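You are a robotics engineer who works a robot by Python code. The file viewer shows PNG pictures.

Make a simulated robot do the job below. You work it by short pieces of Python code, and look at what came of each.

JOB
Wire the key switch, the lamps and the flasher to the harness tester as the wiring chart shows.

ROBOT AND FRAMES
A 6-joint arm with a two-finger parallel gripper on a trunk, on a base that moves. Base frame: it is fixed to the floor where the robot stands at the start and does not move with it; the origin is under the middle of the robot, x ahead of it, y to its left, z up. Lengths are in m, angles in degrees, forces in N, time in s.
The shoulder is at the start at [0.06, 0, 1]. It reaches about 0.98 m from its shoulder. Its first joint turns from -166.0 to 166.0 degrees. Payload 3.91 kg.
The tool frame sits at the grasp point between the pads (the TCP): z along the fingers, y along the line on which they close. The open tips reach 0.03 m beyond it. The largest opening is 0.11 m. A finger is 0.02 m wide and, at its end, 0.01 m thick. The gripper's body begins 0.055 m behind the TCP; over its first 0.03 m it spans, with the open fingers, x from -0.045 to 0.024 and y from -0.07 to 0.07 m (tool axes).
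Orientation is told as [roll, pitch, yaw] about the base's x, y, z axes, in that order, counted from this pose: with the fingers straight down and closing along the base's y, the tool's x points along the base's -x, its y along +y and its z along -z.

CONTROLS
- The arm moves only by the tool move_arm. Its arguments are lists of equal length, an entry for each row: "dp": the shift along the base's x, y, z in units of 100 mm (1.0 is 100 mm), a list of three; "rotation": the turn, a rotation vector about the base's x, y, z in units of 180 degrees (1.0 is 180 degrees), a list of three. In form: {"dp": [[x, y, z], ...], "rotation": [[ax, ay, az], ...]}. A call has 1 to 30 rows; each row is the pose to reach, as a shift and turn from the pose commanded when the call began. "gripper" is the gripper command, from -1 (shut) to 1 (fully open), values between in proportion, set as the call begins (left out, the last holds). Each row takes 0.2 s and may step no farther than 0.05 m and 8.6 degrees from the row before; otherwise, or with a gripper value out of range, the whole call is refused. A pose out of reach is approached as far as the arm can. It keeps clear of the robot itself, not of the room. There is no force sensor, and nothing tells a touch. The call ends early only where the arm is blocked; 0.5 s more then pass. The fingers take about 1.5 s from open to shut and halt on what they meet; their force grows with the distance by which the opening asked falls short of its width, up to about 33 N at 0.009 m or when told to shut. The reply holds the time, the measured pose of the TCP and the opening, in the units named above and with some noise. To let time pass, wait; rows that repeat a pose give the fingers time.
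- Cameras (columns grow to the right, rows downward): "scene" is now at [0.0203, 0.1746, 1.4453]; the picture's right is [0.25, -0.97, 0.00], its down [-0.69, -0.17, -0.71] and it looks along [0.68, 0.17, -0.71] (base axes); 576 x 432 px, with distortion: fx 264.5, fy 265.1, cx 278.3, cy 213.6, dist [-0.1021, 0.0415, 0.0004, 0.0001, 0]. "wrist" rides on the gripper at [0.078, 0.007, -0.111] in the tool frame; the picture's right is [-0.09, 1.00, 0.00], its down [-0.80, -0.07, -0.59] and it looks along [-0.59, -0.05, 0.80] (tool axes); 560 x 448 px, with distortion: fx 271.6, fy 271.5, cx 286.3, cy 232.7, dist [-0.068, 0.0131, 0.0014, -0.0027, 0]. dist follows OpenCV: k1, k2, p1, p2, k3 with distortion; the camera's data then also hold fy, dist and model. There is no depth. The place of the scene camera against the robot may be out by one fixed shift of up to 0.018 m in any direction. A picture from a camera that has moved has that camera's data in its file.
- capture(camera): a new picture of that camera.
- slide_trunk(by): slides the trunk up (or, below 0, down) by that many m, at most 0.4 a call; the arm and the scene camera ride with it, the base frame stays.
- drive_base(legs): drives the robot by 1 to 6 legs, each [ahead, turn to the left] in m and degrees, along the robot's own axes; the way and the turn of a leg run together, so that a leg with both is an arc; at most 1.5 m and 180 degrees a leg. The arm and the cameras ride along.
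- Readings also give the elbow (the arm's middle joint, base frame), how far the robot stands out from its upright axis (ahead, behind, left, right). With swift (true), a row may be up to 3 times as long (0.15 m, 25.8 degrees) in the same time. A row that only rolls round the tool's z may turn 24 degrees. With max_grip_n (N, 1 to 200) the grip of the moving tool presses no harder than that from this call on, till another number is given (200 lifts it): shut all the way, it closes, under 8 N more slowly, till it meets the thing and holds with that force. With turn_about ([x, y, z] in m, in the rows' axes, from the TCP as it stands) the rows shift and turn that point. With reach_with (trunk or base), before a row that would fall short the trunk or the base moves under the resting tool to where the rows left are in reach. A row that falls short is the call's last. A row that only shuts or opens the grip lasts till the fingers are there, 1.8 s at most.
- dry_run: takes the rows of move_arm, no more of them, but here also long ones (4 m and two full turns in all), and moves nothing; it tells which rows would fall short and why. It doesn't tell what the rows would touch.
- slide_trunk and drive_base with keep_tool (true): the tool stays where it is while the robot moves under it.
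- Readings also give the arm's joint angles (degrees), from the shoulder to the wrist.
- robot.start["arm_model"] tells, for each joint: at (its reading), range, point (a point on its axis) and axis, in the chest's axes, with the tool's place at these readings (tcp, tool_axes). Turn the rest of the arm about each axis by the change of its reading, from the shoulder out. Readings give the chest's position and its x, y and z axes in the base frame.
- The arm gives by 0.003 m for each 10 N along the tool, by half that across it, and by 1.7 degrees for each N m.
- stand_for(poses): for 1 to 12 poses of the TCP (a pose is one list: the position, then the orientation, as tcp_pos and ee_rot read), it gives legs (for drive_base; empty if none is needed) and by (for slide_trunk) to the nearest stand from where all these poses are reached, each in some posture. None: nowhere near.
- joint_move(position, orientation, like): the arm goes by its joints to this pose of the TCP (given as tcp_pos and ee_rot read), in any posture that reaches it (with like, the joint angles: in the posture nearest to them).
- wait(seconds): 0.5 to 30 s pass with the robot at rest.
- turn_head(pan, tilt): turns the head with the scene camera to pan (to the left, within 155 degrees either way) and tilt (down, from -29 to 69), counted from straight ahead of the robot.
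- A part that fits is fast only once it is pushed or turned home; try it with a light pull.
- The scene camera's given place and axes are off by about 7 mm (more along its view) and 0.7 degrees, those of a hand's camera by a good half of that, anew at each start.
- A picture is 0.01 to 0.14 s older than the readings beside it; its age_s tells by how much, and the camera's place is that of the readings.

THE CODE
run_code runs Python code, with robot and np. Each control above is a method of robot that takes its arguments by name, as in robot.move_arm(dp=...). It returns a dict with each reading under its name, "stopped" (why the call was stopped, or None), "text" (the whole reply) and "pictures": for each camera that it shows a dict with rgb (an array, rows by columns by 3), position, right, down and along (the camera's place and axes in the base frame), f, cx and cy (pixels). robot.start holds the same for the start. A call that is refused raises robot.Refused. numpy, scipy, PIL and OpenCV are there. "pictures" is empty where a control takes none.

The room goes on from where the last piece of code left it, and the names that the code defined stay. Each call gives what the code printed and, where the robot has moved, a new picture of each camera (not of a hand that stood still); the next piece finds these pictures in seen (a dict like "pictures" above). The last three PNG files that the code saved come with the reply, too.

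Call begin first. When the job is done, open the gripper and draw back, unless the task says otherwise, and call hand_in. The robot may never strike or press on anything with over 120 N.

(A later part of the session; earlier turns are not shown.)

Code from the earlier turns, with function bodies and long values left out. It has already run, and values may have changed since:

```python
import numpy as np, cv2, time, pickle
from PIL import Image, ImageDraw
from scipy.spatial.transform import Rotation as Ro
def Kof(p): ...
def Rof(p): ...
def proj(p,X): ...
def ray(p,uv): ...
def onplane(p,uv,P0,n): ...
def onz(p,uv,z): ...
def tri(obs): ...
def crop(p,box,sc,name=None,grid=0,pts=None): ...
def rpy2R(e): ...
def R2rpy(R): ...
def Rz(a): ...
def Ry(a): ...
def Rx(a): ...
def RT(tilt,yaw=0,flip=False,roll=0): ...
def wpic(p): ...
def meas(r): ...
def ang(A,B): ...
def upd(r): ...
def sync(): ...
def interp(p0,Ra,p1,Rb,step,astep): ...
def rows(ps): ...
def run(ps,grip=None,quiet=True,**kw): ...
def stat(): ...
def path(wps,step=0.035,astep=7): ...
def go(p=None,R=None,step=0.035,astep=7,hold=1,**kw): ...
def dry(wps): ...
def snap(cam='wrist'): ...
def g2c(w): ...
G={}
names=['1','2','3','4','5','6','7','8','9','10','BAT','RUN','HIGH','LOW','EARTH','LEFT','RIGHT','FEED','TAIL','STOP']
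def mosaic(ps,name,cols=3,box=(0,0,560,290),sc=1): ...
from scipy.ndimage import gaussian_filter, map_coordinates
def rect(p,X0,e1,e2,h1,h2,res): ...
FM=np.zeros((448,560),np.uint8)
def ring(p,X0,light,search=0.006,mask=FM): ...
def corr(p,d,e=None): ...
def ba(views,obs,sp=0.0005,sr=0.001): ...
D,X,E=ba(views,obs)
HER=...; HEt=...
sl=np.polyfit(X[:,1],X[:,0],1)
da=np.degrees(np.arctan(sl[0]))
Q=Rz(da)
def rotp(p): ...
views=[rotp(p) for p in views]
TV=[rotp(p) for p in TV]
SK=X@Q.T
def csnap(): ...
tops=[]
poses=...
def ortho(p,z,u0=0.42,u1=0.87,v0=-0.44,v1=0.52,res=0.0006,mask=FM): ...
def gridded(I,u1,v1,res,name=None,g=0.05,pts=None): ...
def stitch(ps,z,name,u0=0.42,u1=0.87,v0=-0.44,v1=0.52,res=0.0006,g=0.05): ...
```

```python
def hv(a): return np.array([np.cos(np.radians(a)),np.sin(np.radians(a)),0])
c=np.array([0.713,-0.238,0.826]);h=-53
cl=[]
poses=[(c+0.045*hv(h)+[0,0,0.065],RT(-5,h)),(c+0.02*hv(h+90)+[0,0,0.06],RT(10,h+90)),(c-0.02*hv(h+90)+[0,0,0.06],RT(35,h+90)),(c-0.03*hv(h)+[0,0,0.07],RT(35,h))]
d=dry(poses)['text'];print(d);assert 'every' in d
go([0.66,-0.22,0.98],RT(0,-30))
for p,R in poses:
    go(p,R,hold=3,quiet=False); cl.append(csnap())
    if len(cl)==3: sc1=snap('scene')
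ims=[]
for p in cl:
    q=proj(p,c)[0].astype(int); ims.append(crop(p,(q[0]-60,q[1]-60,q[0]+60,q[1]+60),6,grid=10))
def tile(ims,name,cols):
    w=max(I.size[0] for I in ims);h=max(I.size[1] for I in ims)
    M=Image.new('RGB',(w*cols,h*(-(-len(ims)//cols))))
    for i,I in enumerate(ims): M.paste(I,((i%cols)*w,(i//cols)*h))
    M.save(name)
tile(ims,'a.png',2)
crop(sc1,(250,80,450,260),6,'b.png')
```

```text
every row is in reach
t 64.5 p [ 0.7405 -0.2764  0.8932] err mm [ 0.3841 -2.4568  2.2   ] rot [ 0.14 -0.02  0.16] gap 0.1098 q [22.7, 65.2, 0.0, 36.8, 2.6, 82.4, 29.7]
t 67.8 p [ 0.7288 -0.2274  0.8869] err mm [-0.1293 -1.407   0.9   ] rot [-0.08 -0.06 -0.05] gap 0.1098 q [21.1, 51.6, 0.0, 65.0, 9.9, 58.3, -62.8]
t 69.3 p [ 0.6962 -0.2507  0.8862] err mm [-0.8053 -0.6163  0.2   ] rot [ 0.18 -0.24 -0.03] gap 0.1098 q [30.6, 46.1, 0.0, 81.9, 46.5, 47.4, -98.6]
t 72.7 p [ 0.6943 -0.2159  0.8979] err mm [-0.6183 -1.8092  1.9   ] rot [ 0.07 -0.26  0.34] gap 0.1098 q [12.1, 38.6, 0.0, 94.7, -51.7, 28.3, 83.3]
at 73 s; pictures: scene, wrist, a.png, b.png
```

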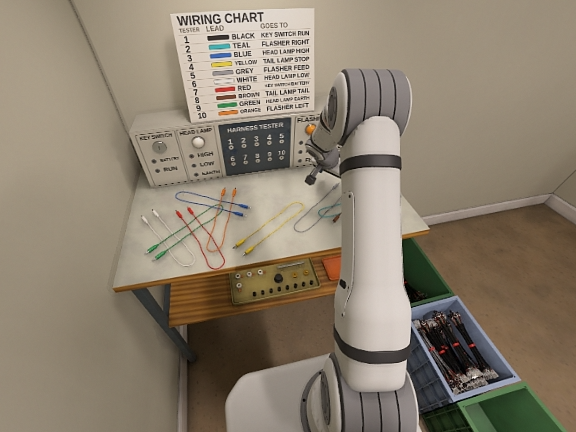

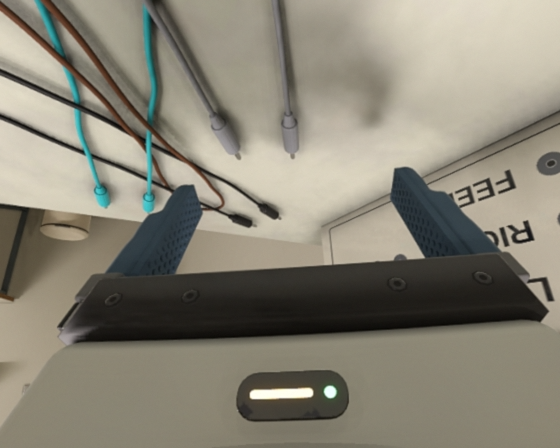

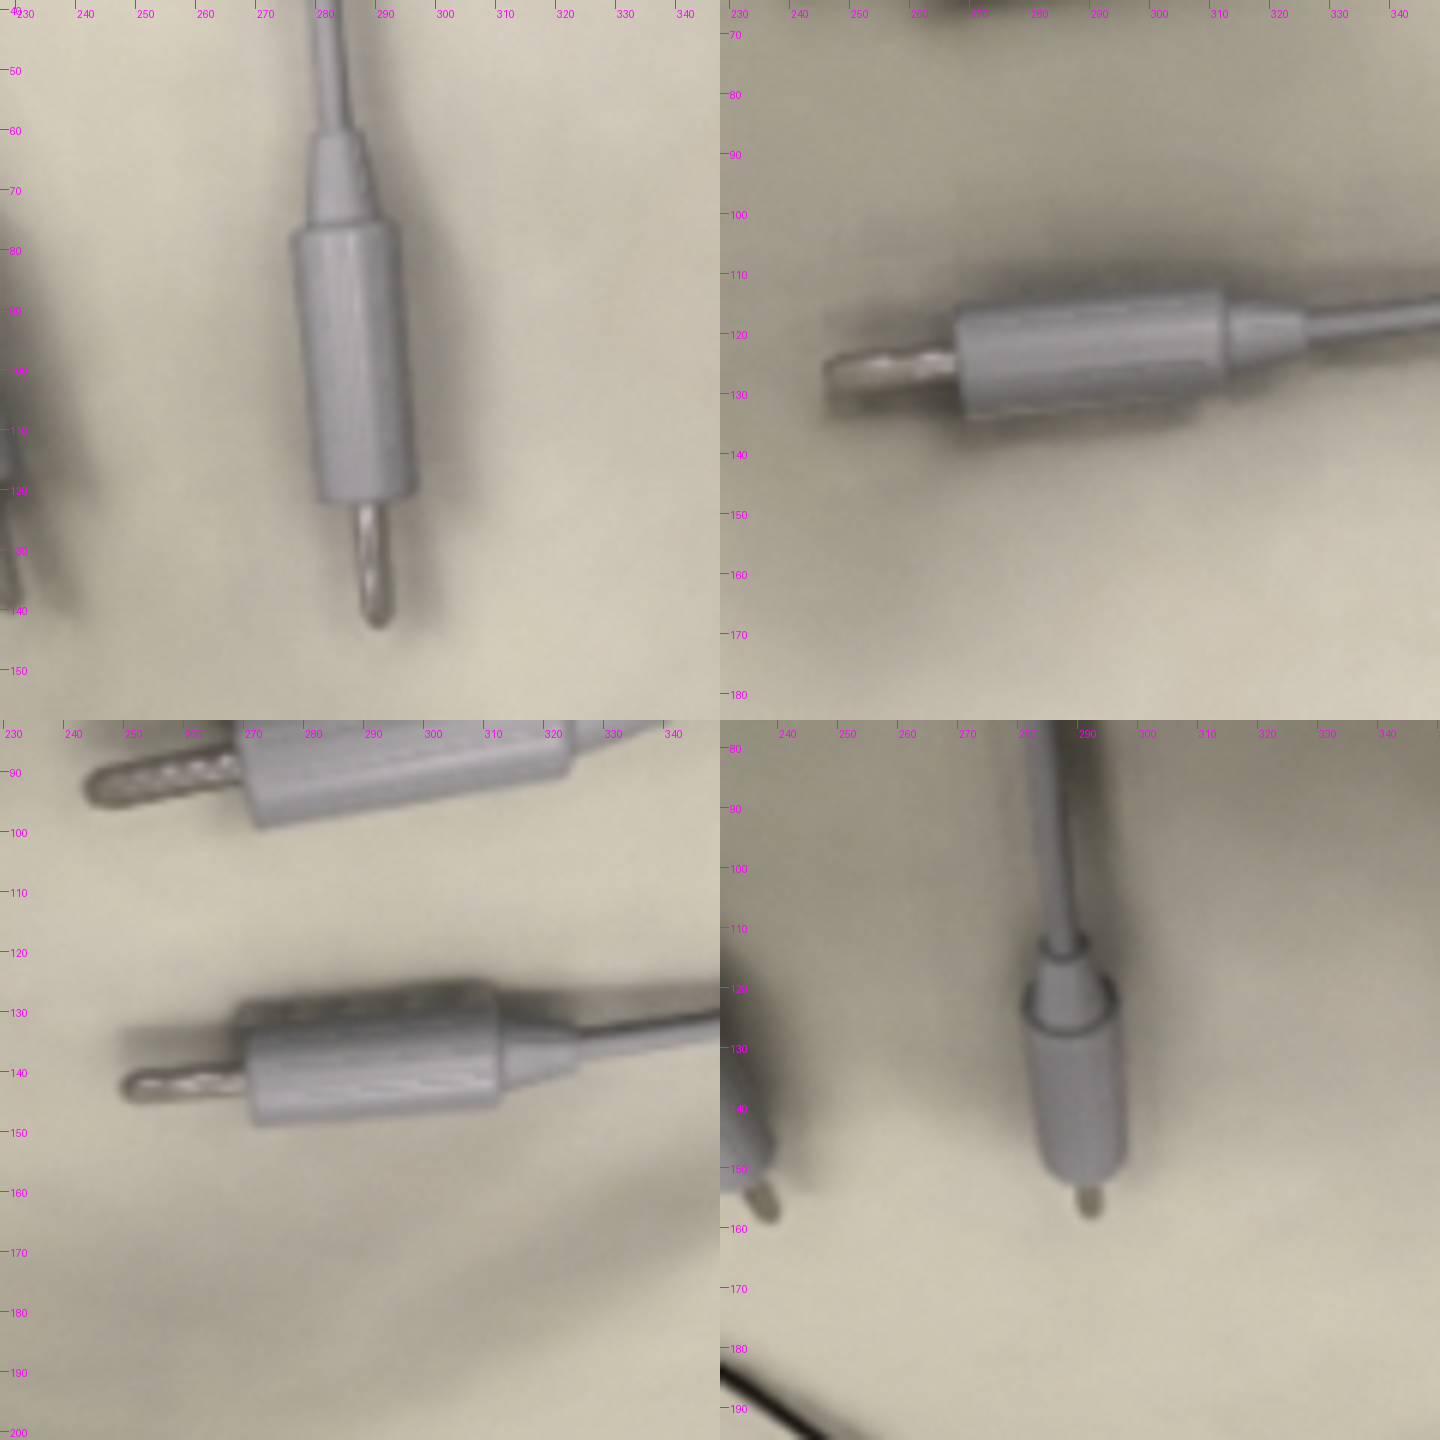

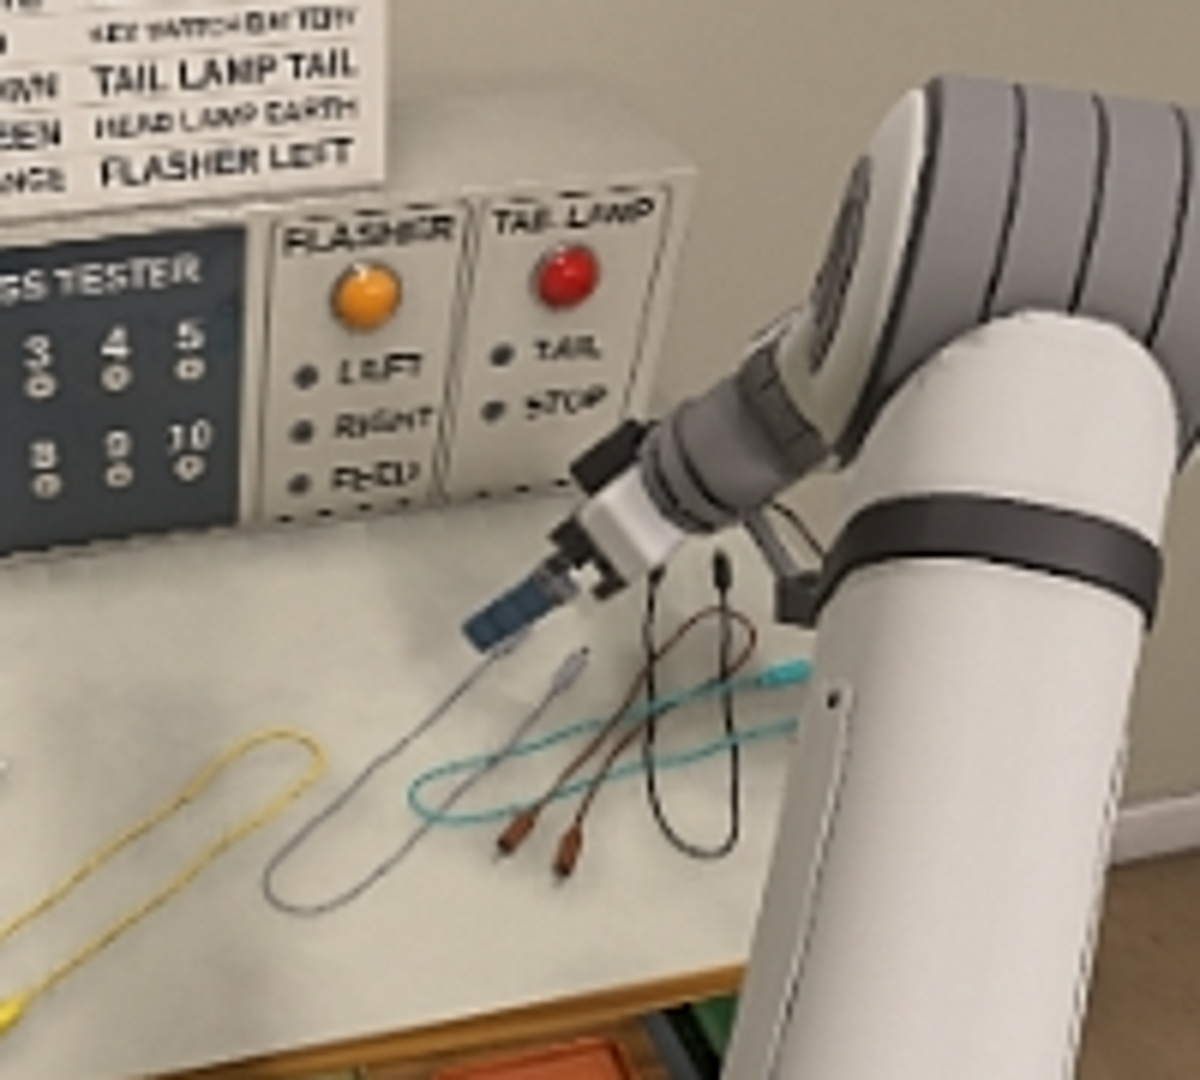

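```python
A=tri([(cl[0],(290.5,143.2)),(cl[1],(245.7,126.7)),(cl[2],(249.5,142.8))])
B=tri([(cl[0],(288.5,121.3)),(cl[1],(268.5,125.2)),(cl[2],(270.7,140.8))])
C=tri([(cl[0],(285,77)),(cl[1],(312.5,121.3)),(cl[2],(312.8,137.8)),(cl[3],(288.7,122.7))])
Dd=tri([(cl[0],(283.3,60.2)),(cl[1],(326.5,119.3)),(cl[2],(326.2,136.8)),(cl[3],(287.7,112.8))])
for x in(A,B,C,Dd):print(x)
print(np.linalg.norm(A[0]-B[0]),np.linalg.norm(C[0]-B[0]),np.linalg.norm(C[0]-Dd[0]))
print(np.linalg.norm(np.diff(onz(cl[0],[(276.2,78),(294,76.5)],C[0][2]),axis=0)))
# base line of the panel in PnP-true views
for k in (19,18,12,8):
    I,_=rect(TV[k],[0.8565,{19:.26,18:.26,12:-.14,8:.1}[k],0.83],[0,-1,0],[0,0,-1],0.04,0.03,0.0002)
    ims[[19,18,12,8].index(k)]=Image.fromarray(I); print(I.astype(float).mean((1,2))[150:240:5].round())
tile(ims,'a.png',4)
```

```text
(array([ 0.7277, -0.2598,  0.8247]), [0.6458183850881659, 0.19147753005657234, 0.5860117497159851])
(array([ 0.7195, -0.2487,  0.8248]), [0.49522209080137747, 0.35636778855663603, 0.45608872736743494])
(array([ 0.7038, -0.2279,  0.8254]), [1.8383505466292183, 0.30950428679256314, 1.42552983743126, 0.18887930704949646])
(array([ 0.6986, -0.2212,  0.8254]), [1.3401740809100022, 0.4596721635873234, 1.247552113321608, 0.2885790040238057])
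0.013764781099983652 0.026068104586283475 0.008509242878055578
0.01055048345783279
[ 85. 109. 127. 123. 117. 112. 110. 104.  91.  95. 109. 117. 124. 131. 136. 140. 144. 148.]
[ 94. 108. 130. 129. 125. 123. 121. 115. 107. 111. 122. 128. 133. 138. 145. 150. 153. 156.]
[111. 124. 144. 145. 141. 139. 137. 132. 124. 128. 141. 149. 154. 158. 163. 167. 169. 172.]
[ 87. 124. 145. 143. 138. 135. 132. 126. 121. 128. 142. 151. 155. 159. 165. 168. 171. 173.]
at 73 s; pictures: a.png
```

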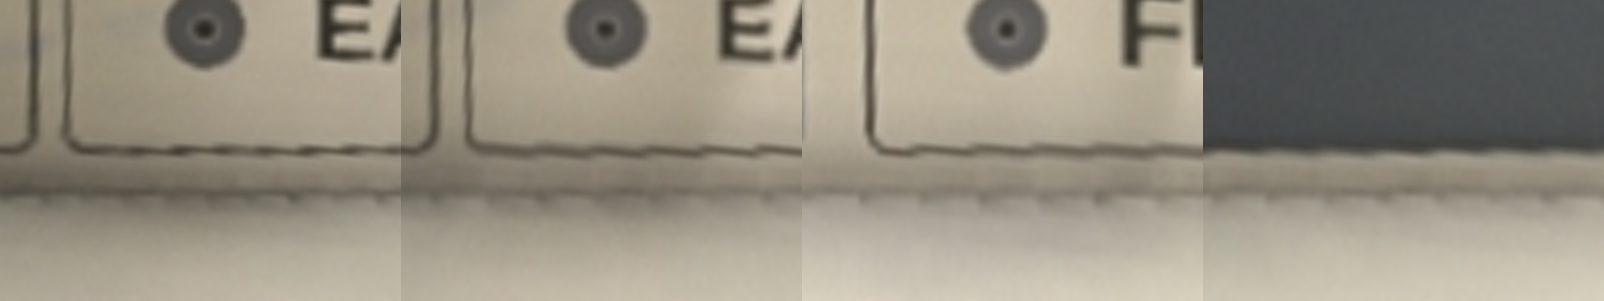

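```python
def toolcam(p):
    q=dict(p);q['position']=HEt.copy();q['right'],q['down'],q['along']=HER.T;return q
def fpts(gap): return np.array([[x,s*gap/2,z] for s in(-1,1) for x in(-.01,.01) for z in(0.03,0.0)])
go(c-0.0*hv(h)+[0,0,0.09],RT(15,h),hold=2)
pa=csnap();print(G['gap'])
go(grip=g2c(0.024),hold=9);pb=csnap();print(G['gap'])
tile([crop(pa,(140,150,240,250),7,grid=10,pts=proj(toolcam(pa),fpts(pa['gap']))),crop(pa,(360,140,460,240),7,grid=10,pts=proj(toolcam(pa),fpts(pa['gap'])))],'a.png',2)
crop(pb,(220,140,370,280),7,'b.png',grid=10,pts=proj(toolcam(pb),fpts(pb['gap'])))
```

```text
0.1098
0.0245
at 77 s; pictures: scene, wrist, a.png, b.png
```

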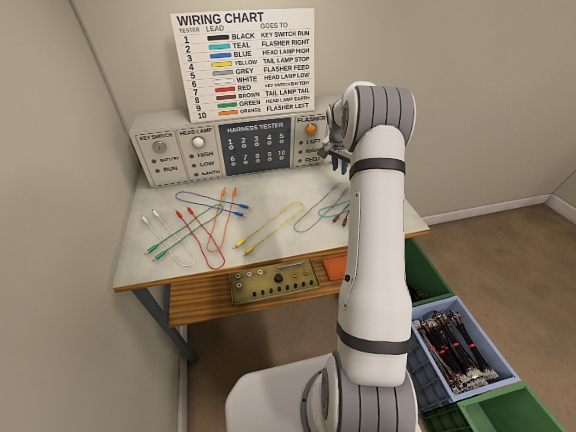

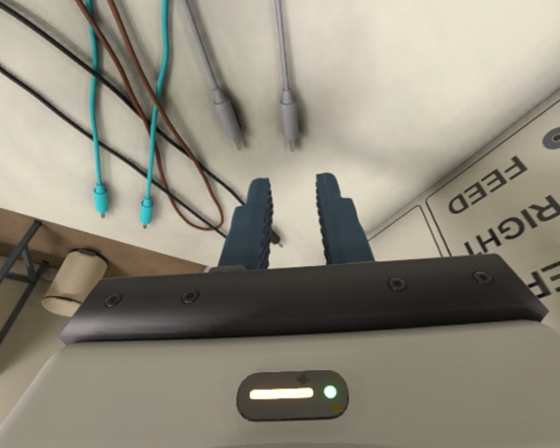

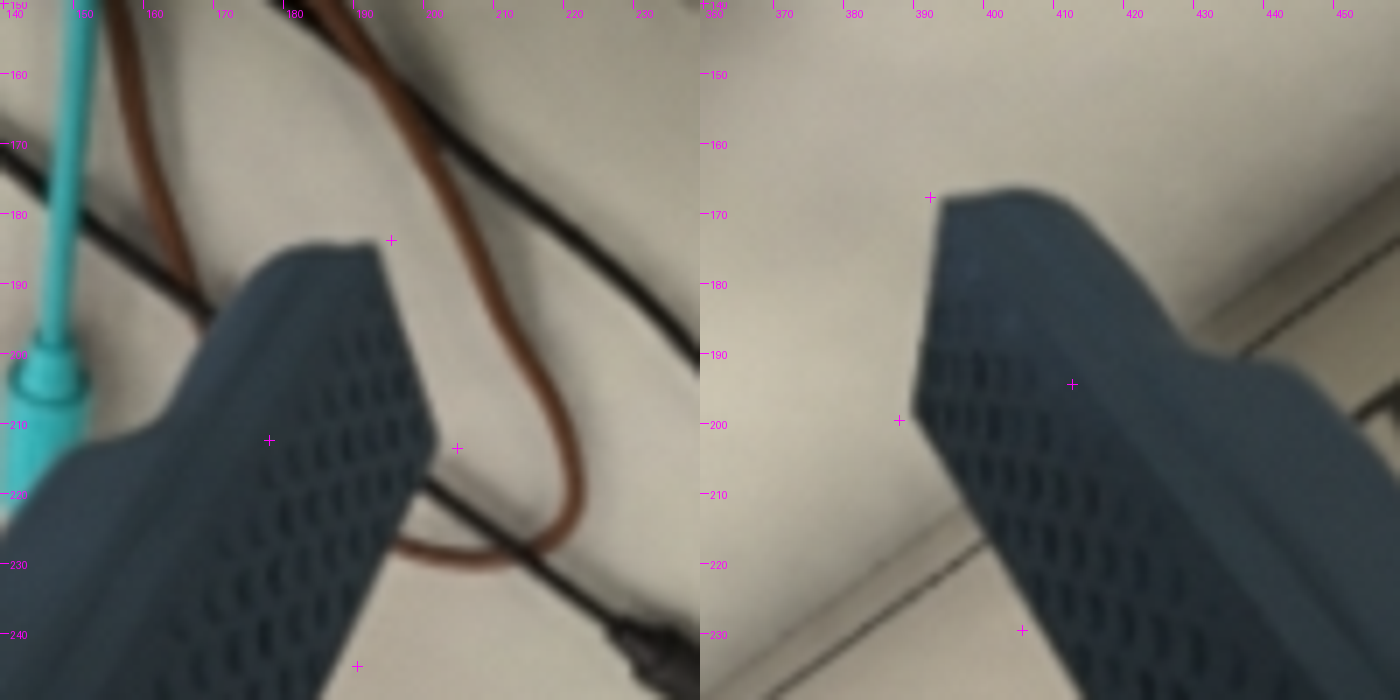

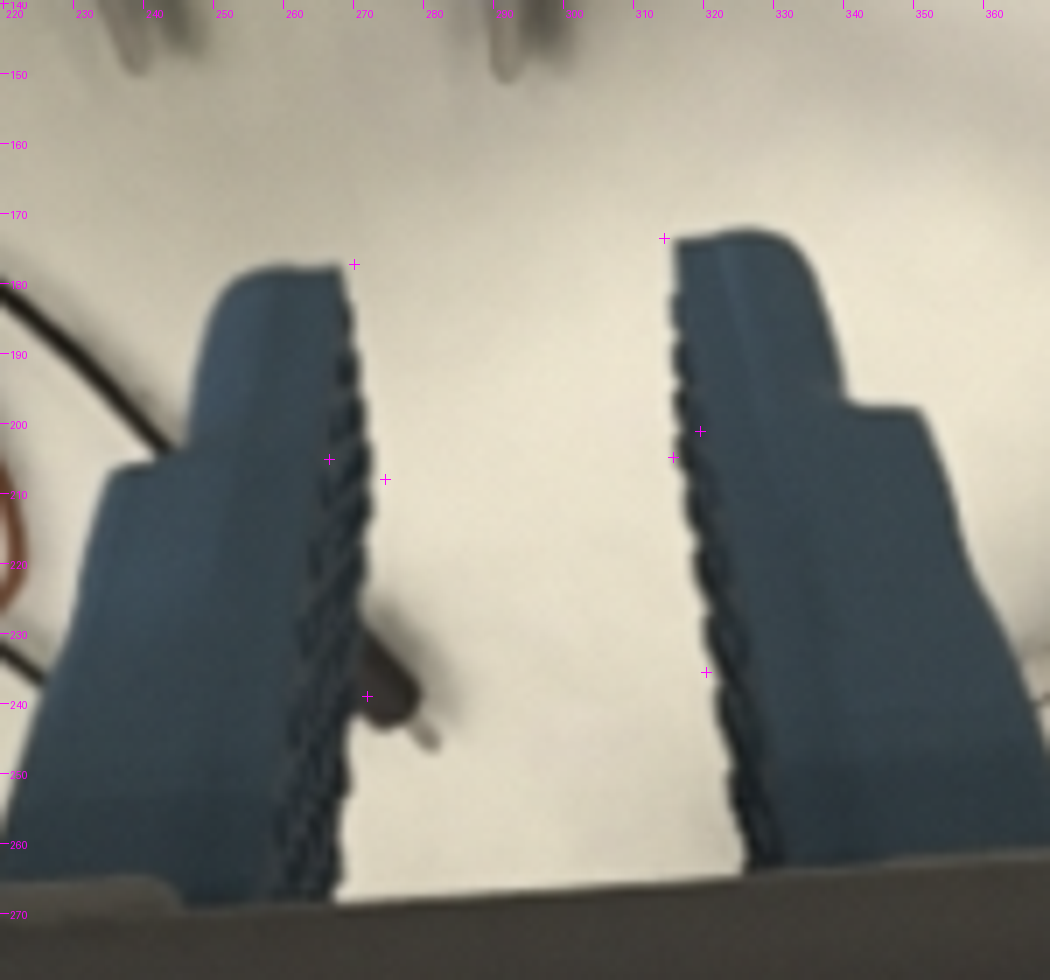

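```python
lib=r'''
ZT=0.8203; ZP=ZT+0.005
PROF=[(-0.0345,0.0023),(-0.026,0.0034),(-0.026,0.005),(0,0.005),(0,0.0019),(0.012,0.002)]
def basis(a):
    a=a/np.linalg.norm(a);b=np.cross([0,0,1.],a);b/=np.linalg.norm(b);return np.array([a,b,np.cross(a,b)]).T
def inside(L):
    s=L[...,0];r=np.hypot(L[...,1],L[...,2])+0.00015
    return ((s>-0.026)&(s<0)&(r<0.005))|((s>-0.0345)&(s<=-0.026)&(r<0.0023+(s+0.0345)/0.0085*0.0011))|((s>=0)&(s<0.0135)&(r<0.002))|((s<=-0.0345)&(s>-0.05)&(r<0.0016))
def edgepts(cl):
    pts=[];tan=[];tag=[]
    th0=np.arctan2(cl[2],cl[1]);dd=np.hypot(cl[1],cl[2])
    for nm,s0,r0,s1,r1,n in(('b',-0.025,0.005,-0.001,0.005,14),('s',-0.034,0.00235,-0.0265,0.0033,4),('p',0.001,0.002,0.012,0.002,6)):
        for sg in(-1,1):
            for f in np.linspace(0,1,n):
                r=r0+(r1-r0)*f;th=th0+sg*np.arccos(r/dd);e=np.array([0,np.cos(th),np.sin(th)])
                pts.append(np.array([s0+(s1-s0)*f,0,0])+r*e);tan.append(np.array([s1-s0,0,0])+(r1-r0)*e);tag.append(nm)
    for nm,s,r,n in(('F',0,0.005,32),('R',-0.026,0.005,32),('S',-0.0345,0.0023,12)):
        for th in np.arange(n)*2*np.pi/n:
            pts.append([s,r*np.cos(th),r*np.sin(th)]);tan.append([0,-np.sin(th),np.cos(th)]);tag.append(nm)
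    v=cl-np.array([0.012,0,0]);v/=np.linalg.norm(v);e1=np.array([1.,0,0])-v[0]*v;e1/=np.linalg.norm(e1);e2=np.cross(v,e1)
    for th in np.linspace(-1,1,5):
        pts.append(np.array([0.012,0,0])+0.002*(np.cos(th)*e1+np.sin(th)*e2));tan.append(-np.sin(th)*e1+np.cos(th)*e2);tag.append('T')
    pts=np.array(pts,float);tan=np.array(tan,float);tan/=np.linalg.norm(tan,axis=1)[:,None]
    d=cl-pts;d/=np.linalg.norm(d,axis=1)[:,None]
    vis=~inside(pts[:,None]+d[:,None]*np.arange(0.0005,0.05,0.0005)[None,:,None]).any(1)
    return pts[vis],tan[vis],np.array(tag)[vis]
def fproj(p,Xw):
    Xc=(Xw-p['position'])@Rof(p);x=Xc[...,0]/Xc[...,2];y=Xc[...,1]/Xc[...,2];r2=x*x+y*y
    k1,k2,p1,p2,_=p['dist'];k=1+k1*r2+k2*r2*r2
    return np.stack([p['f']*(x*k+2*p1*x*y+p2*(r2+2*x*x))+p['cx'],p['fy']*(y*k+p1*(r2+2*y*y)+2*p2*x*y)+p['cy']],-1)
def grads(p,sg=0.6):
    I=np.sqrt(p['rgb'].astype(float)+8)*16
    return [gaussian_filter(I[...,c],sg,order=(0,1)) for c in range(3)],[gaussian_filter(I[...,c],sg,order=(1,0)) for c in range(3)]
def gmag(g,uv,n,order=1):
    co=[uv[...,1],uv[...,0]]
    return np.sqrt(sum((map_coordinates(g[0][c],co,order=order)*n[...,0]+map_coordinates(g[1][c],co,order=order)*n[...,1])**2 for c in range(3)))
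def dirv(h,pit=0): return Rz(h)@Ry(-pit)@np.array([1.,0,0])
def model(p,P,a):
    B=basis(a);L,T,tag=edgepts(B.T@(p['position']-P))
    uv=fproj(p,P+L@B.T);t=fproj(p,P+(L+1e-4*T)@B.T)-uv;t/=np.linalg.norm(t,axis=1)[:,None]
    return L,uv,np.c_[-t[:,1],t[:,0]],tag
def fitlying(p,P,h,rng=0.006,arng=8,z=None):
    P=np.array([P[0],P[1],ZP if z is None else z]);g=grads(p,0.8)
    for R_,st,A_,ast in((rng,0.0006,arng,2.0),(0.0012,0.0002,2,0.5),(0.0004,0.0001,0.6,0.2)):
        best=(-1,);o=np.arange(-R_,R_+1e-9,st);off=np.array([(x,y,0) for x in o for y in o])
        M=P-0.012*dirv(h)
        for hh in h+np.arange(-A_,A_+1e-9,ast):
            a=dirv(hh);P1=M+0.012*a;L,uv,n,tag=model(p,P1,a)
            U=fproj(p,(P1+L@basis(a).T)[None]+off[:,None])
            s=np.sqrt(gmag(g,U,n[None])).mean(1);k=s.argmax()
            if s[k]>best[0]: best=(s[k],P1+off[k],hh)
        _,P,h=best
    return P,h,best[0]
def overlay(p,P,a,name=None,half=45,sc=6):
    L,uv,n,tag=model(p,P,a);q=np.round(fproj(p,P-0.008*a)).astype(int);x0,y0=q-half
    I=crop(p,(x0,y0,x0+2*half,y0+2*half),sc,grid=20);d=ImageDraw.Draw(I)
    for u in uv:
        X=(u[0]-x0+.5)*sc;Y=(u[1]-y0+.5)*sc;d.ellipse([X-1,Y-1,X+1,Y+1],fill=(255,0,255))
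    if name:I.save(name)
    return I
def tile(ims,name,cols):
    w=max(I.size[0] for I in ims);h=max(I.size[1] for I in ims)
    M=Image.new('RGB',(w*cols,h*(-(-len(ims)//cols))))
    for i,I in enumerate(ims): M.paste(I,((i%cols)*w,(i//cols)*h))
    M.save(name)
'''
open('lib4.py','w').write(lib); exec(lib)
ims=[]
for p in cl+[pa,pb]:
    t0=time.time();Pp,hh,sc_=fitlying(p,[0.722,-0.247],-50);print(Pp,hh,sc_,time.time()-t0)
    ims.append(overlay(p,Pp,dirv(hh),sc=5))
tile(ims,'a.png',3)
print('lamp', tri([(TV[2],(251,250)),(TV[19],(316,211)),(TV[3],(337,235))]))
```

```text
[ 0.7198 -0.2495  0.8253] -51.2 2.835490645222917 0.8403797149658203
[ 0.722  -0.2469  0.8253] -53.2 2.971434889276034 0.7552316188812256
[ 0.718  -0.2498  0.8253] -43.7 3.079457185697294 0.7260046005249023
[ 0.7197 -0.2488  0.8253] -53.0 3.666922005831425 0.7912392616271973
[ 0.7263 -0.2432  0.8253] -49.5 2.7324824356502715 0.9433009624481201
[ 0.7187 -0.2496  0.8253] -52.3 2.843557351464461 0.878960132598877
lamp (array([0.8548, 0.2255, 0.9847]), [1.0187034600664557, 1.2781185924526852, 0.7473269473195124])
at 77 s; pictures: a.png
```

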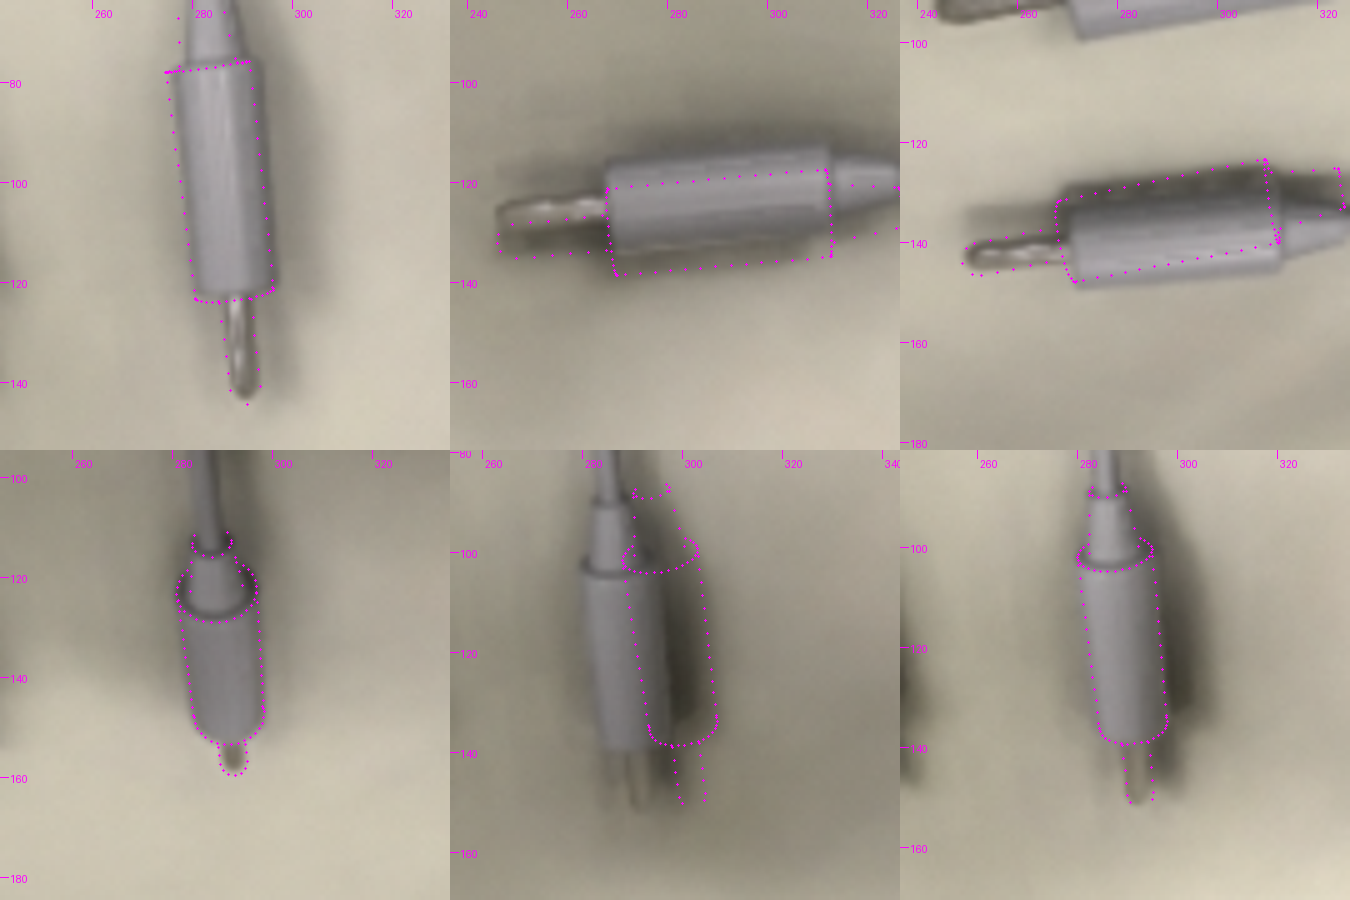

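```python
lib=r'''
def chroma(I):
    I=I.astype(float)+6;s=I.sum(-1,keepdims=True);return I/s
def plugness(p,P,col):
    q=np.round(fproj(p,P)).astype(int);I=p['rgb']
    pat=I[max(q[1]-70,0):q[1]+20,max(q[0]-60,0):q[0]+60].reshape(-1,3)
    pat=pat[pat.sum(1)>np.percentile(pat.sum(1),40)]
    c0=np.median(chroma(pat),0);C=chroma(I)-c0
    if col=='black':
        l=I.astype(float).mean(-1)/np.median(pat.mean(1));return np.clip((0.42-l)/0.25,0,1)
    ref=dict(grey=(0,-.012,.04),white=(0.004,-.014,.024),red=(.36,-.2,-.16),orange=(.22,-.04,-.18),yellow=(.11,.06,-.17),green=(-.19,.19,-.01),teal=(-.2,.07,.13),blue=(-.2,-.08,.28),brown=(.15,-.05,-.09))[col]
    ref=np.array(ref);ref=ref-ref.mean();t=C@ref/(ref@ref);o=np.linalg.norm(C-t[...,None]*ref,axis=-1)/np.linalg.norm(ref)
    return np.clip(t,0,1)*np.clip(1.6-1.5*o,0,1)
def regionpts(p,P,a):
    L,uv,n,tag=model(p,P,a);B=basis(a)
    m=np.isin(tag,['b','s','F']);L,uv,n,tag=L[m],uv[m],n[m],tag[m]
    cen=fproj(p,P+np.c_[np.where(tag=='F',-0.008,L[:,0]),0*L[:,1:]]@B.T)
    n=n*np.sign(((uv-cen)*n).sum(1))[:,None]
    return L,n
def fitlying(p,P,h,col,rng=0.008,arng=10,z=None,pit=0):
    P=np.array([P[0],P[1],ZP if z is None else z]);F=plugness(p,P,col);g=grads(p,0.7)
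    for it,(R_,st,A_,ast,d) in enumerate(((rng,0.0008,arng,2.5,3.0),(0.0015,0.0003,3,0.75,1.8),(0.0005,0.0001,0.9,0.3,1.5))):
        best=(-9,);o=np.arange(-R_,R_+1e-9,st);off=np.array([(x,y,0) for x in o for y in o])
        M=P-0.012*dirv(h,pit);Fs=gaussian_filter(F,d/2.5)
        for hh in h+np.arange(-A_,A_+1e-9,ast):
            a=dirv(hh,pit);P1=M+0.012*a;L,n=regionpts(p,P1,a)
            U=fproj(p,(P1+L@basis(a).T)[None]+off[:,None])
            S=lambda W:map_coordinates(Fs,[W[...,1],W[...,0]],order=1)
            s=(S(U-d*n)-S(U+d*n)).mean(1)
            if it:
                L,uv,n,tag=model(p,P1,a);U=fproj(p,(P1+L@basis(a).T)[None]+off[:,None])
                s=s+0.12*np.sqrt(gmag(g,U,n[None])).mean(1)
            k=s.argmax()
            if s[k]>best[0]: best=(s[k],P1+off[k],hh)
        _,P,h=best
    return P,h,best[0]
'''
open('lib5.py','w').write(lib); exec(lib)
ims=[]
for p in cl+[pa,pb]:
    t0=time.time();Pp,hh,sc_=fitlying(p,[0.722,-0.247],-50,'grey');print(Pp,hh,sc_,time.time()-t0)
    ims.append(overlay(p,Pp,dirv(hh),sc=4))
tile(ims,'a.png',3)
PL={'white':[((0.725,0.410),29,7),((0.703,0.444),30,7)],'red':[((0.711,0.29),25,0),((0.701,0.328),26,0)],'green':[((0.548,0.406),127,0),((0.518,0.381),127,0)],'yellow':[((0.514,0.147),127,1),((0.481,0.125),127,1)],'blue':[((0.671,0.093),-121,1),((0.638,0.114),-121,1)],'orange':[((0.783,0.163),-11,6),((0.772,0.123),-13,6)],'brown':[((0.545,-0.167),128,3),((0.522,-0.191),146,3)],'teal':[((0.606,-0.409),-84,3),((0.643,-0.404),-85,4)],'black':[((0.774,-0.368),-35,5),((0.758,-0.406),-22,5)]}
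ims=[]
for col,l in PL.items():
    for k,(P_,h_,vi) in enumerate(l):
        Pp,hh,sc_=fitlying(tops[vi],P_,h_,col);print(col,k,Pp,hh,round(sc_,2));ims.append(overlay(tops[vi],Pp,dirv(hh),half=28,sc=4))
tile(ims,'b.png',6)
```

```text
[ 0.7197 -0.2492  0.8253] -52.05 0.6764793960983606 0.8854472637176514
[ 0.7191 -0.249   0.8253] -53.7 0.7189442026456363 0.8330137729644775
[ 0.7189 -0.2486  0.8253] -54.3 0.7526351335512294 0.8267803192138672
[ 0.7195 -0.2486  0.8253] -52.95 0.8417837840682239 0.8391239643096924
[ 0.7206 -0.248   0.8253] -53.05 0.7454128051418087 0.8342702388763428
[ 0.7183 -0.2499  0.8253] -53.05 0.7517049967311455 0.8241453170776367
white 0 [0.7207 0.4088 0.8253] 32.25 0.79
white 1 [0.6992 0.4427 0.8253] 32.2 0.75
red 0 [0.7067 0.2897 0.8253] 24.849999999999998 1.16
red 1 [0.6972 0.3274 0.8253] 27.45 1.15
green 0 [0.5481 0.4057 0.8253] 128.05 0.95
green 1 [0.5182 0.3805 0.8253] 129.05 1.01
yellow 0 [0.5144 0.1489 0.8253] 124.8 1.13
yellow 1 [0.4817 0.1263 0.8253] 124.2 1.1
blue 0 [0.6703 0.0935 0.8253] -121.85 1.03
blue 1 [0.6376 0.1147 0.8253] -121.3 1.03
orange 0 [0.7798 0.1639 0.8253] -16.45 1.2
orange 1 [0.769  0.1254 0.8253] -16.25 1.2
brown 0 [ 0.5453 -0.1677  0.8253] 129.35 1.12
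brown 1 [ 0.5222 -0.1916  0.8253] 144.85 1.13
teal 0 [ 0.6045 -0.4062  0.8253] -83.4 1.13
teal 1 [ 0.6442 -0.4007  0.8253] -83.5 1.1
black 0 [ 0.7722 -0.3627  0.8253] -30.7 1.48
black 1 [ 0.7571 -0.4002  0.8253] -23.45 1.38
at 77 s; pictures: a.png, b.png
```

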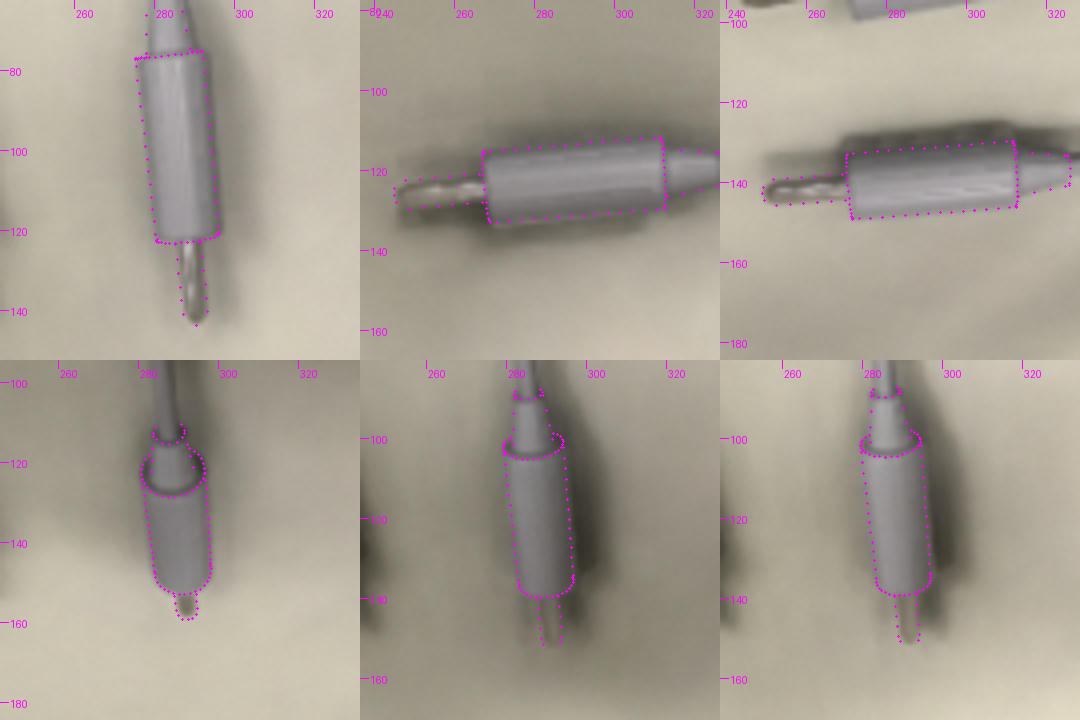

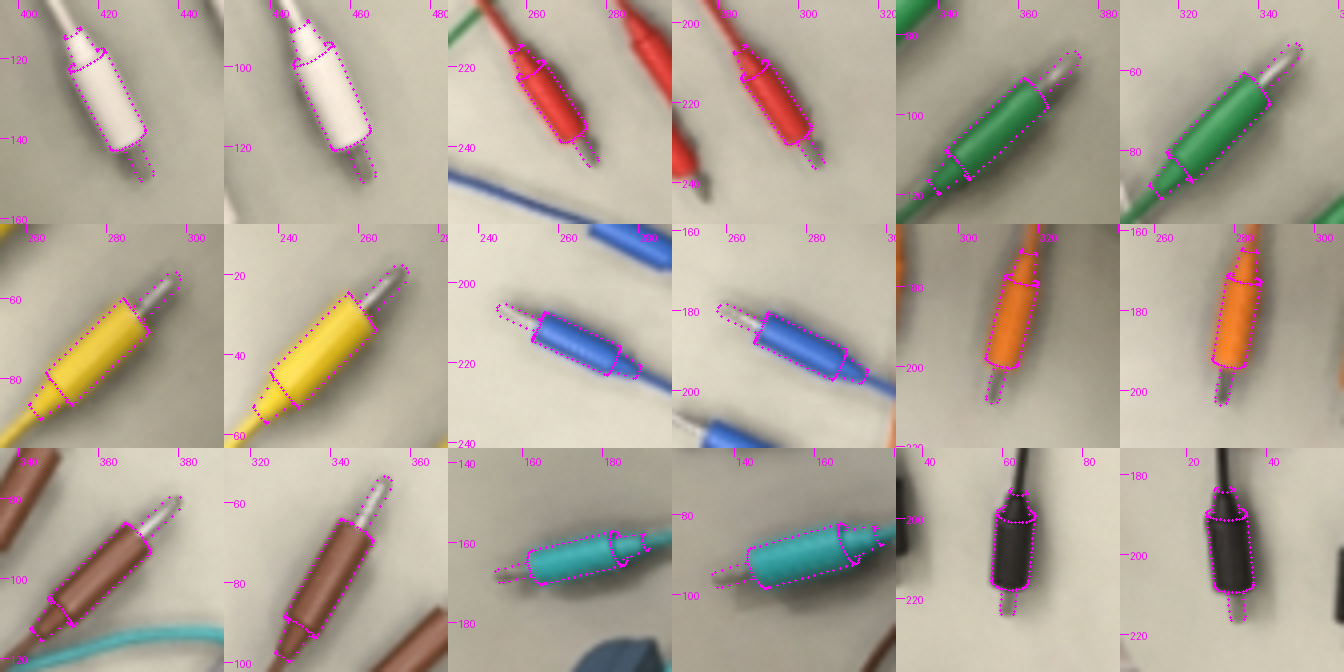

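```python
lib=r'''
TILT=33; SB=0.0225; CORN=np.array([0.01,0,0.03])
def fsnap(adapt=0.0):
    p=corr(snap(),D);Rc=Rof(p)@HER.T;pc=p['position']-Rc@HEt
    Rf=Ro.from_matrix([Rc,Rc,p['tR'],p['cR']]).mean().as_matrix();pf=(pc+p['tp']+p['cp'])/3
    if adapt:
        G['p']=G['p']+adapt*((pc+p['tp'])/2-p['cp'])
        G['R']=Ro.from_rotvec(adapt*Ro.from_matrix(Ro.from_matrix([Rc,p['tR']]).mean().as_matrix()@p['cR'].T).as_rotvec()).as_matrix()@G['R']
        p['cp'],p['cR']=G['p'].copy(),G['R'].copy()
    return setpose(p,pf,Rf)
def setpose(p,pf,Rf):
    p=dict(p);p['fp'],p['fR']=pf,Rf;p['position']=pf+Rf@HEt;p['right'],p['down'],p['along']=(Rf@HER).T;return p
def gpose(P,h,up=0.0,tilt=None,sb=None):
    R=RT(TILT if tilt is None else tilt,h);c=np.array(P)-(SB if sb is None else sb)*dirv(h);c[2]=ZT+0.0006+up
    return c-R@CORN,R
def relgo(pic,p,R,**kw):
    return go(pic['cp']+(p-pic['fp']),R@pic['fR'].T@pic['cR'],**kw)
'''
open('lib6.py','w').write(lib); exec(lib)
G['p']=G['p']+np.array([-0.55,-1.5,1.2])*1e-3
P,h=np.array([0.7195,-0.2488,ZP]),-53
go(*gpose(P,h,0.04),hold=3,quiet=False)
p1=fsnap(0.2);P,h,s_=fitlying(p1,P,h,'grey',0.004,5);print(P,h,s_)
relgo(p1,*gpose(P,h,0.012),step=0.015,hold=3,quiet=False)
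p2=fsnap();P,h,s_=fitlying(p2,P,h,'grey',0.003,3);print(P,h,s_)
relgo(p2,*gpose(P,h,0.0),step=0.005,hold=3,quiet=False)
p3=fsnap();P3,h3,s_=fitlying(p3,P,h,'grey',0.003,3);print(P3,h3,s_)
print('corner',p3['fp']+p3['fR']@CORN,'plug in tool',p3['fR'].T@(P3-p3['fp']),p3['fR'].T@dirv(h3))
tile([overlay(p2,P,dirv(h)),overlay(p3,P3,dirv(h3))],'a.png',2)
```

```text
t 78.3 p [ 0.7009 -0.225   0.8918] err mm [-0.2699 -0.5245  0.2935] rot [-0.02  0.19  0.06] gap 0.0245 q [13.1, 40.4, 0.0, 91.5, -45.4, 29.5, 76.3]
[ 0.7192 -0.2493  0.8253] -53.0 0.8027562106696035
t 79.4 p [ 0.7019 -0.2244  0.863 ] err mm [ 0.926   0.2678 -0.3593] rot [-0.1   0.27  0.1 ] gap 0.0245 q [13.1, 42.9, 0.0, 92.0, -49.4, 27.5, 81.0]
[ 0.7194 -0.2486  0.8253] -52.8 0.762783189418885
t 80.7 p [ 0.7004 -0.225   0.8513] err mm [-0.2819 -0.4527 -0.4079] rot [-0.21 -0.11 -0.01] gap 0.0245 q [13.1, 43.8, 0.0, 92.6, -52.5, 26.2, 84.4]
[ 0.719  -0.2492  0.8253] -52.849999999999994 0.7369539162501773
corner [ 0.7054 -0.2311  0.8211] plug in tool [-0.0112 -0.0001  0.0389] [-0.8362  0.0009  0.5485]
at 81 s; pictures: scene, wrist, a.png
```

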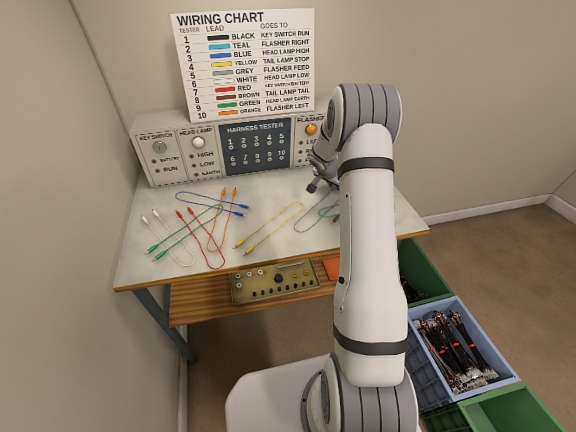

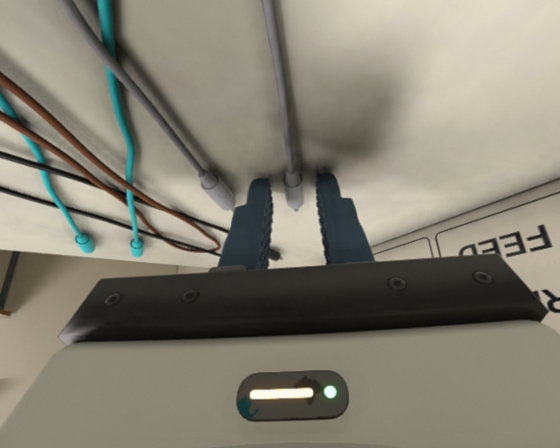

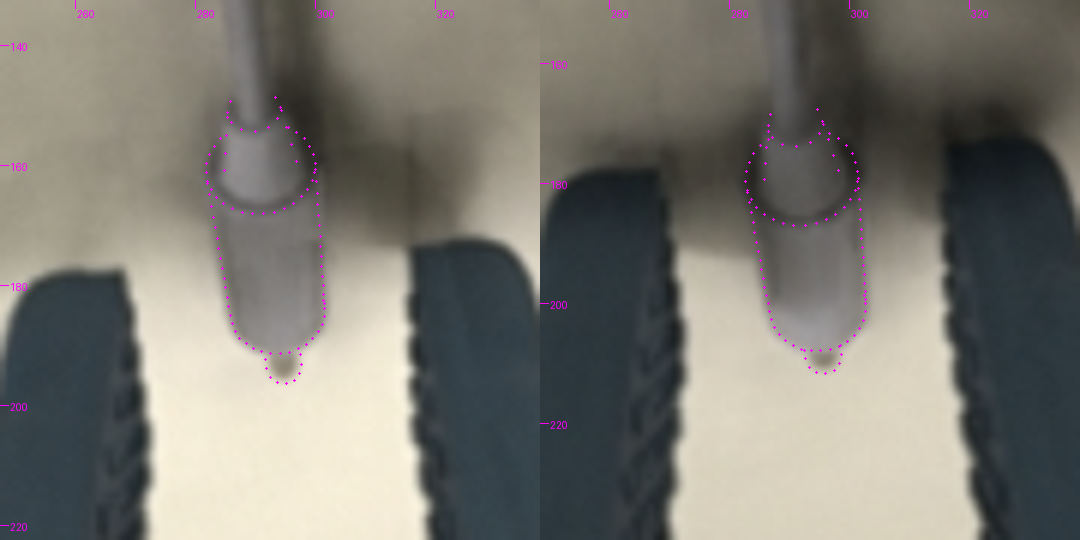

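```python
Pt,at=p3['fR'].T@(P3-p3['fp']),p3['fR'].T@dirv(h3)
go(grip=-1,hold=5,quiet=False)
p4=fsnap()
go(G['p']+[0,0,0.03],step=0.01,hold=3,quiet=False)
p5=fsnap()
def ovt(p,Pt,at,**k): return overlay(p,p['fp']+p['fR']@Pt,p['fR']@at,**k)
tile([ovt(p4,Pt,at,half=35,sc=9),ovt(p5,Pt,at,half=35,sc=9)],'a.png',2)
```

```text
t 82.5 p [ 0.7006 -0.225   0.8511] err mm [-0.0583 -0.4537 -0.6079] rot [-0.21 -0.11 -0.01] gap 0.0094 q [13.1, 43.9, 0.0, 92.5, -52.4, 26.2, 84.4]
t 83.8 p [ 0.7005 -0.2246  0.8805] err mm [-0.1906 -0.0506 -1.2079] rot [-0.21 -0.11 -0.01] gap 0.0094 q [13.0, 41.2, 0.0, 92.1, -47.7, 28.3, 79.1]
at 84 s; pictures: scene, wrist, a.png
```

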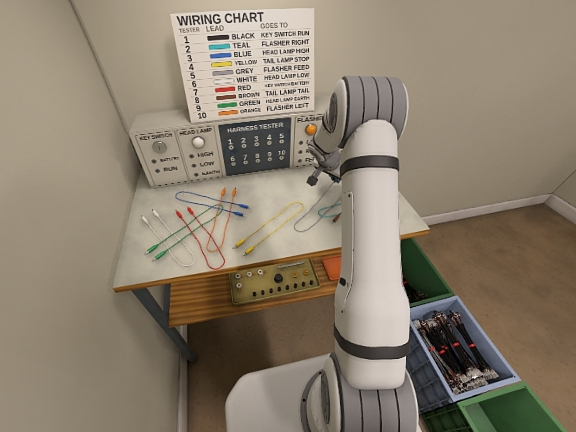

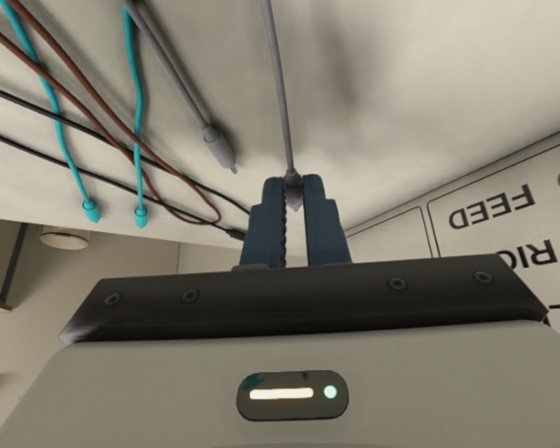

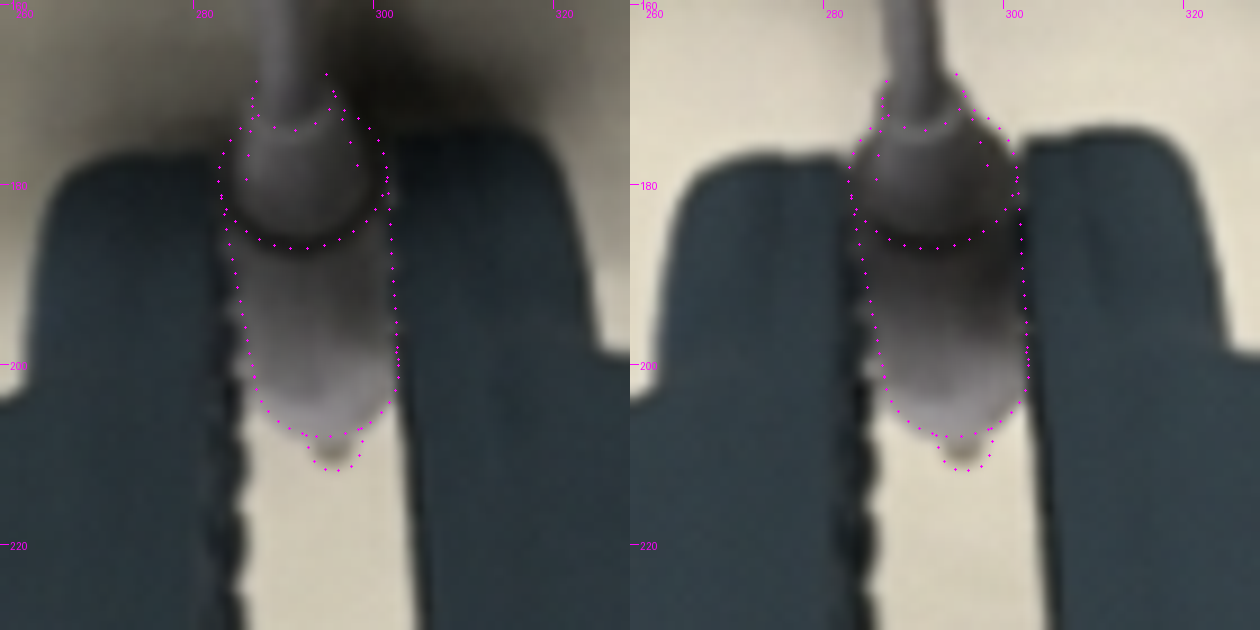

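```python
SKd={n:np.array([0.8565,SK[i][1],SK[i][2]]) for i,n in enumerate(names)}
def ipose(sock,Pt,at,d,roll=0):
    # d: distance of the pin's tip in front of the panel
    R=RT(TILT,0);a=R@at
    ax=np.cross(a,[1,0,0]);R=Rx(roll)@Ro.from_rotvec(ax/max(np.linalg.norm(ax),1e-12)*np.arcsin(np.linalg.norm(ax))).as_matrix()@R
    return SKd[sock]-[d,0,0]-R@(Pt+0.014*at),R
tp,tR=ipose('FEED',Pt,at,0.06)
run(path([(tp+[0,0,0.015],tR)],step=0.02,astep=5))
go(*ipose('FEED',Pt,at,0.015),step=0.015,hold=3,quiet=False)
p6=fsnap(0.2)
for i,n in enumerate(names):
    o=ring(p6,SKd[n],i<10,search=0.004,mask=None)
    if o: print(n,o[1],(o[2]-SKd[n])*1000)
I=ovt(p6,Pt,at,half=45,sc=9);I.save('a.png')
print(proj(p6,SKd['FEED']))
```

```text
t 87.9 p [ 0.7963 -0.1403  0.8795] err mm [-0.4482  0.5857 -0.9599] rot [ 0.08 -0.14  0.18] gap 0.0094 q [12.6, 47.5, 0.0, 79.6, 19.7, 21.2, -29.2]
4 0.4009300172328949 [0.     3.7068 0.5672]
5 0.4226078689098358 [ 0.      0.7245 -0.0281]
8 0.9783836007118225 [0.     0.354  0.0149]
9 0.9808788895606995 [0.     0.2936 0.0428]
10 0.9861143231391907 [0.     0.2144 0.0643]
RIGHT 0.2586333751678467 [0.     0.6856 0.2147]
FEED 0.5152682662010193 [0.     1.9822 0.4012]
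STOP 0.3848210573196411 [0.     0.0805 0.209 ]
[[296.608  219.3095]]
at 88 s; pictures: scene, wrist, a.png
```

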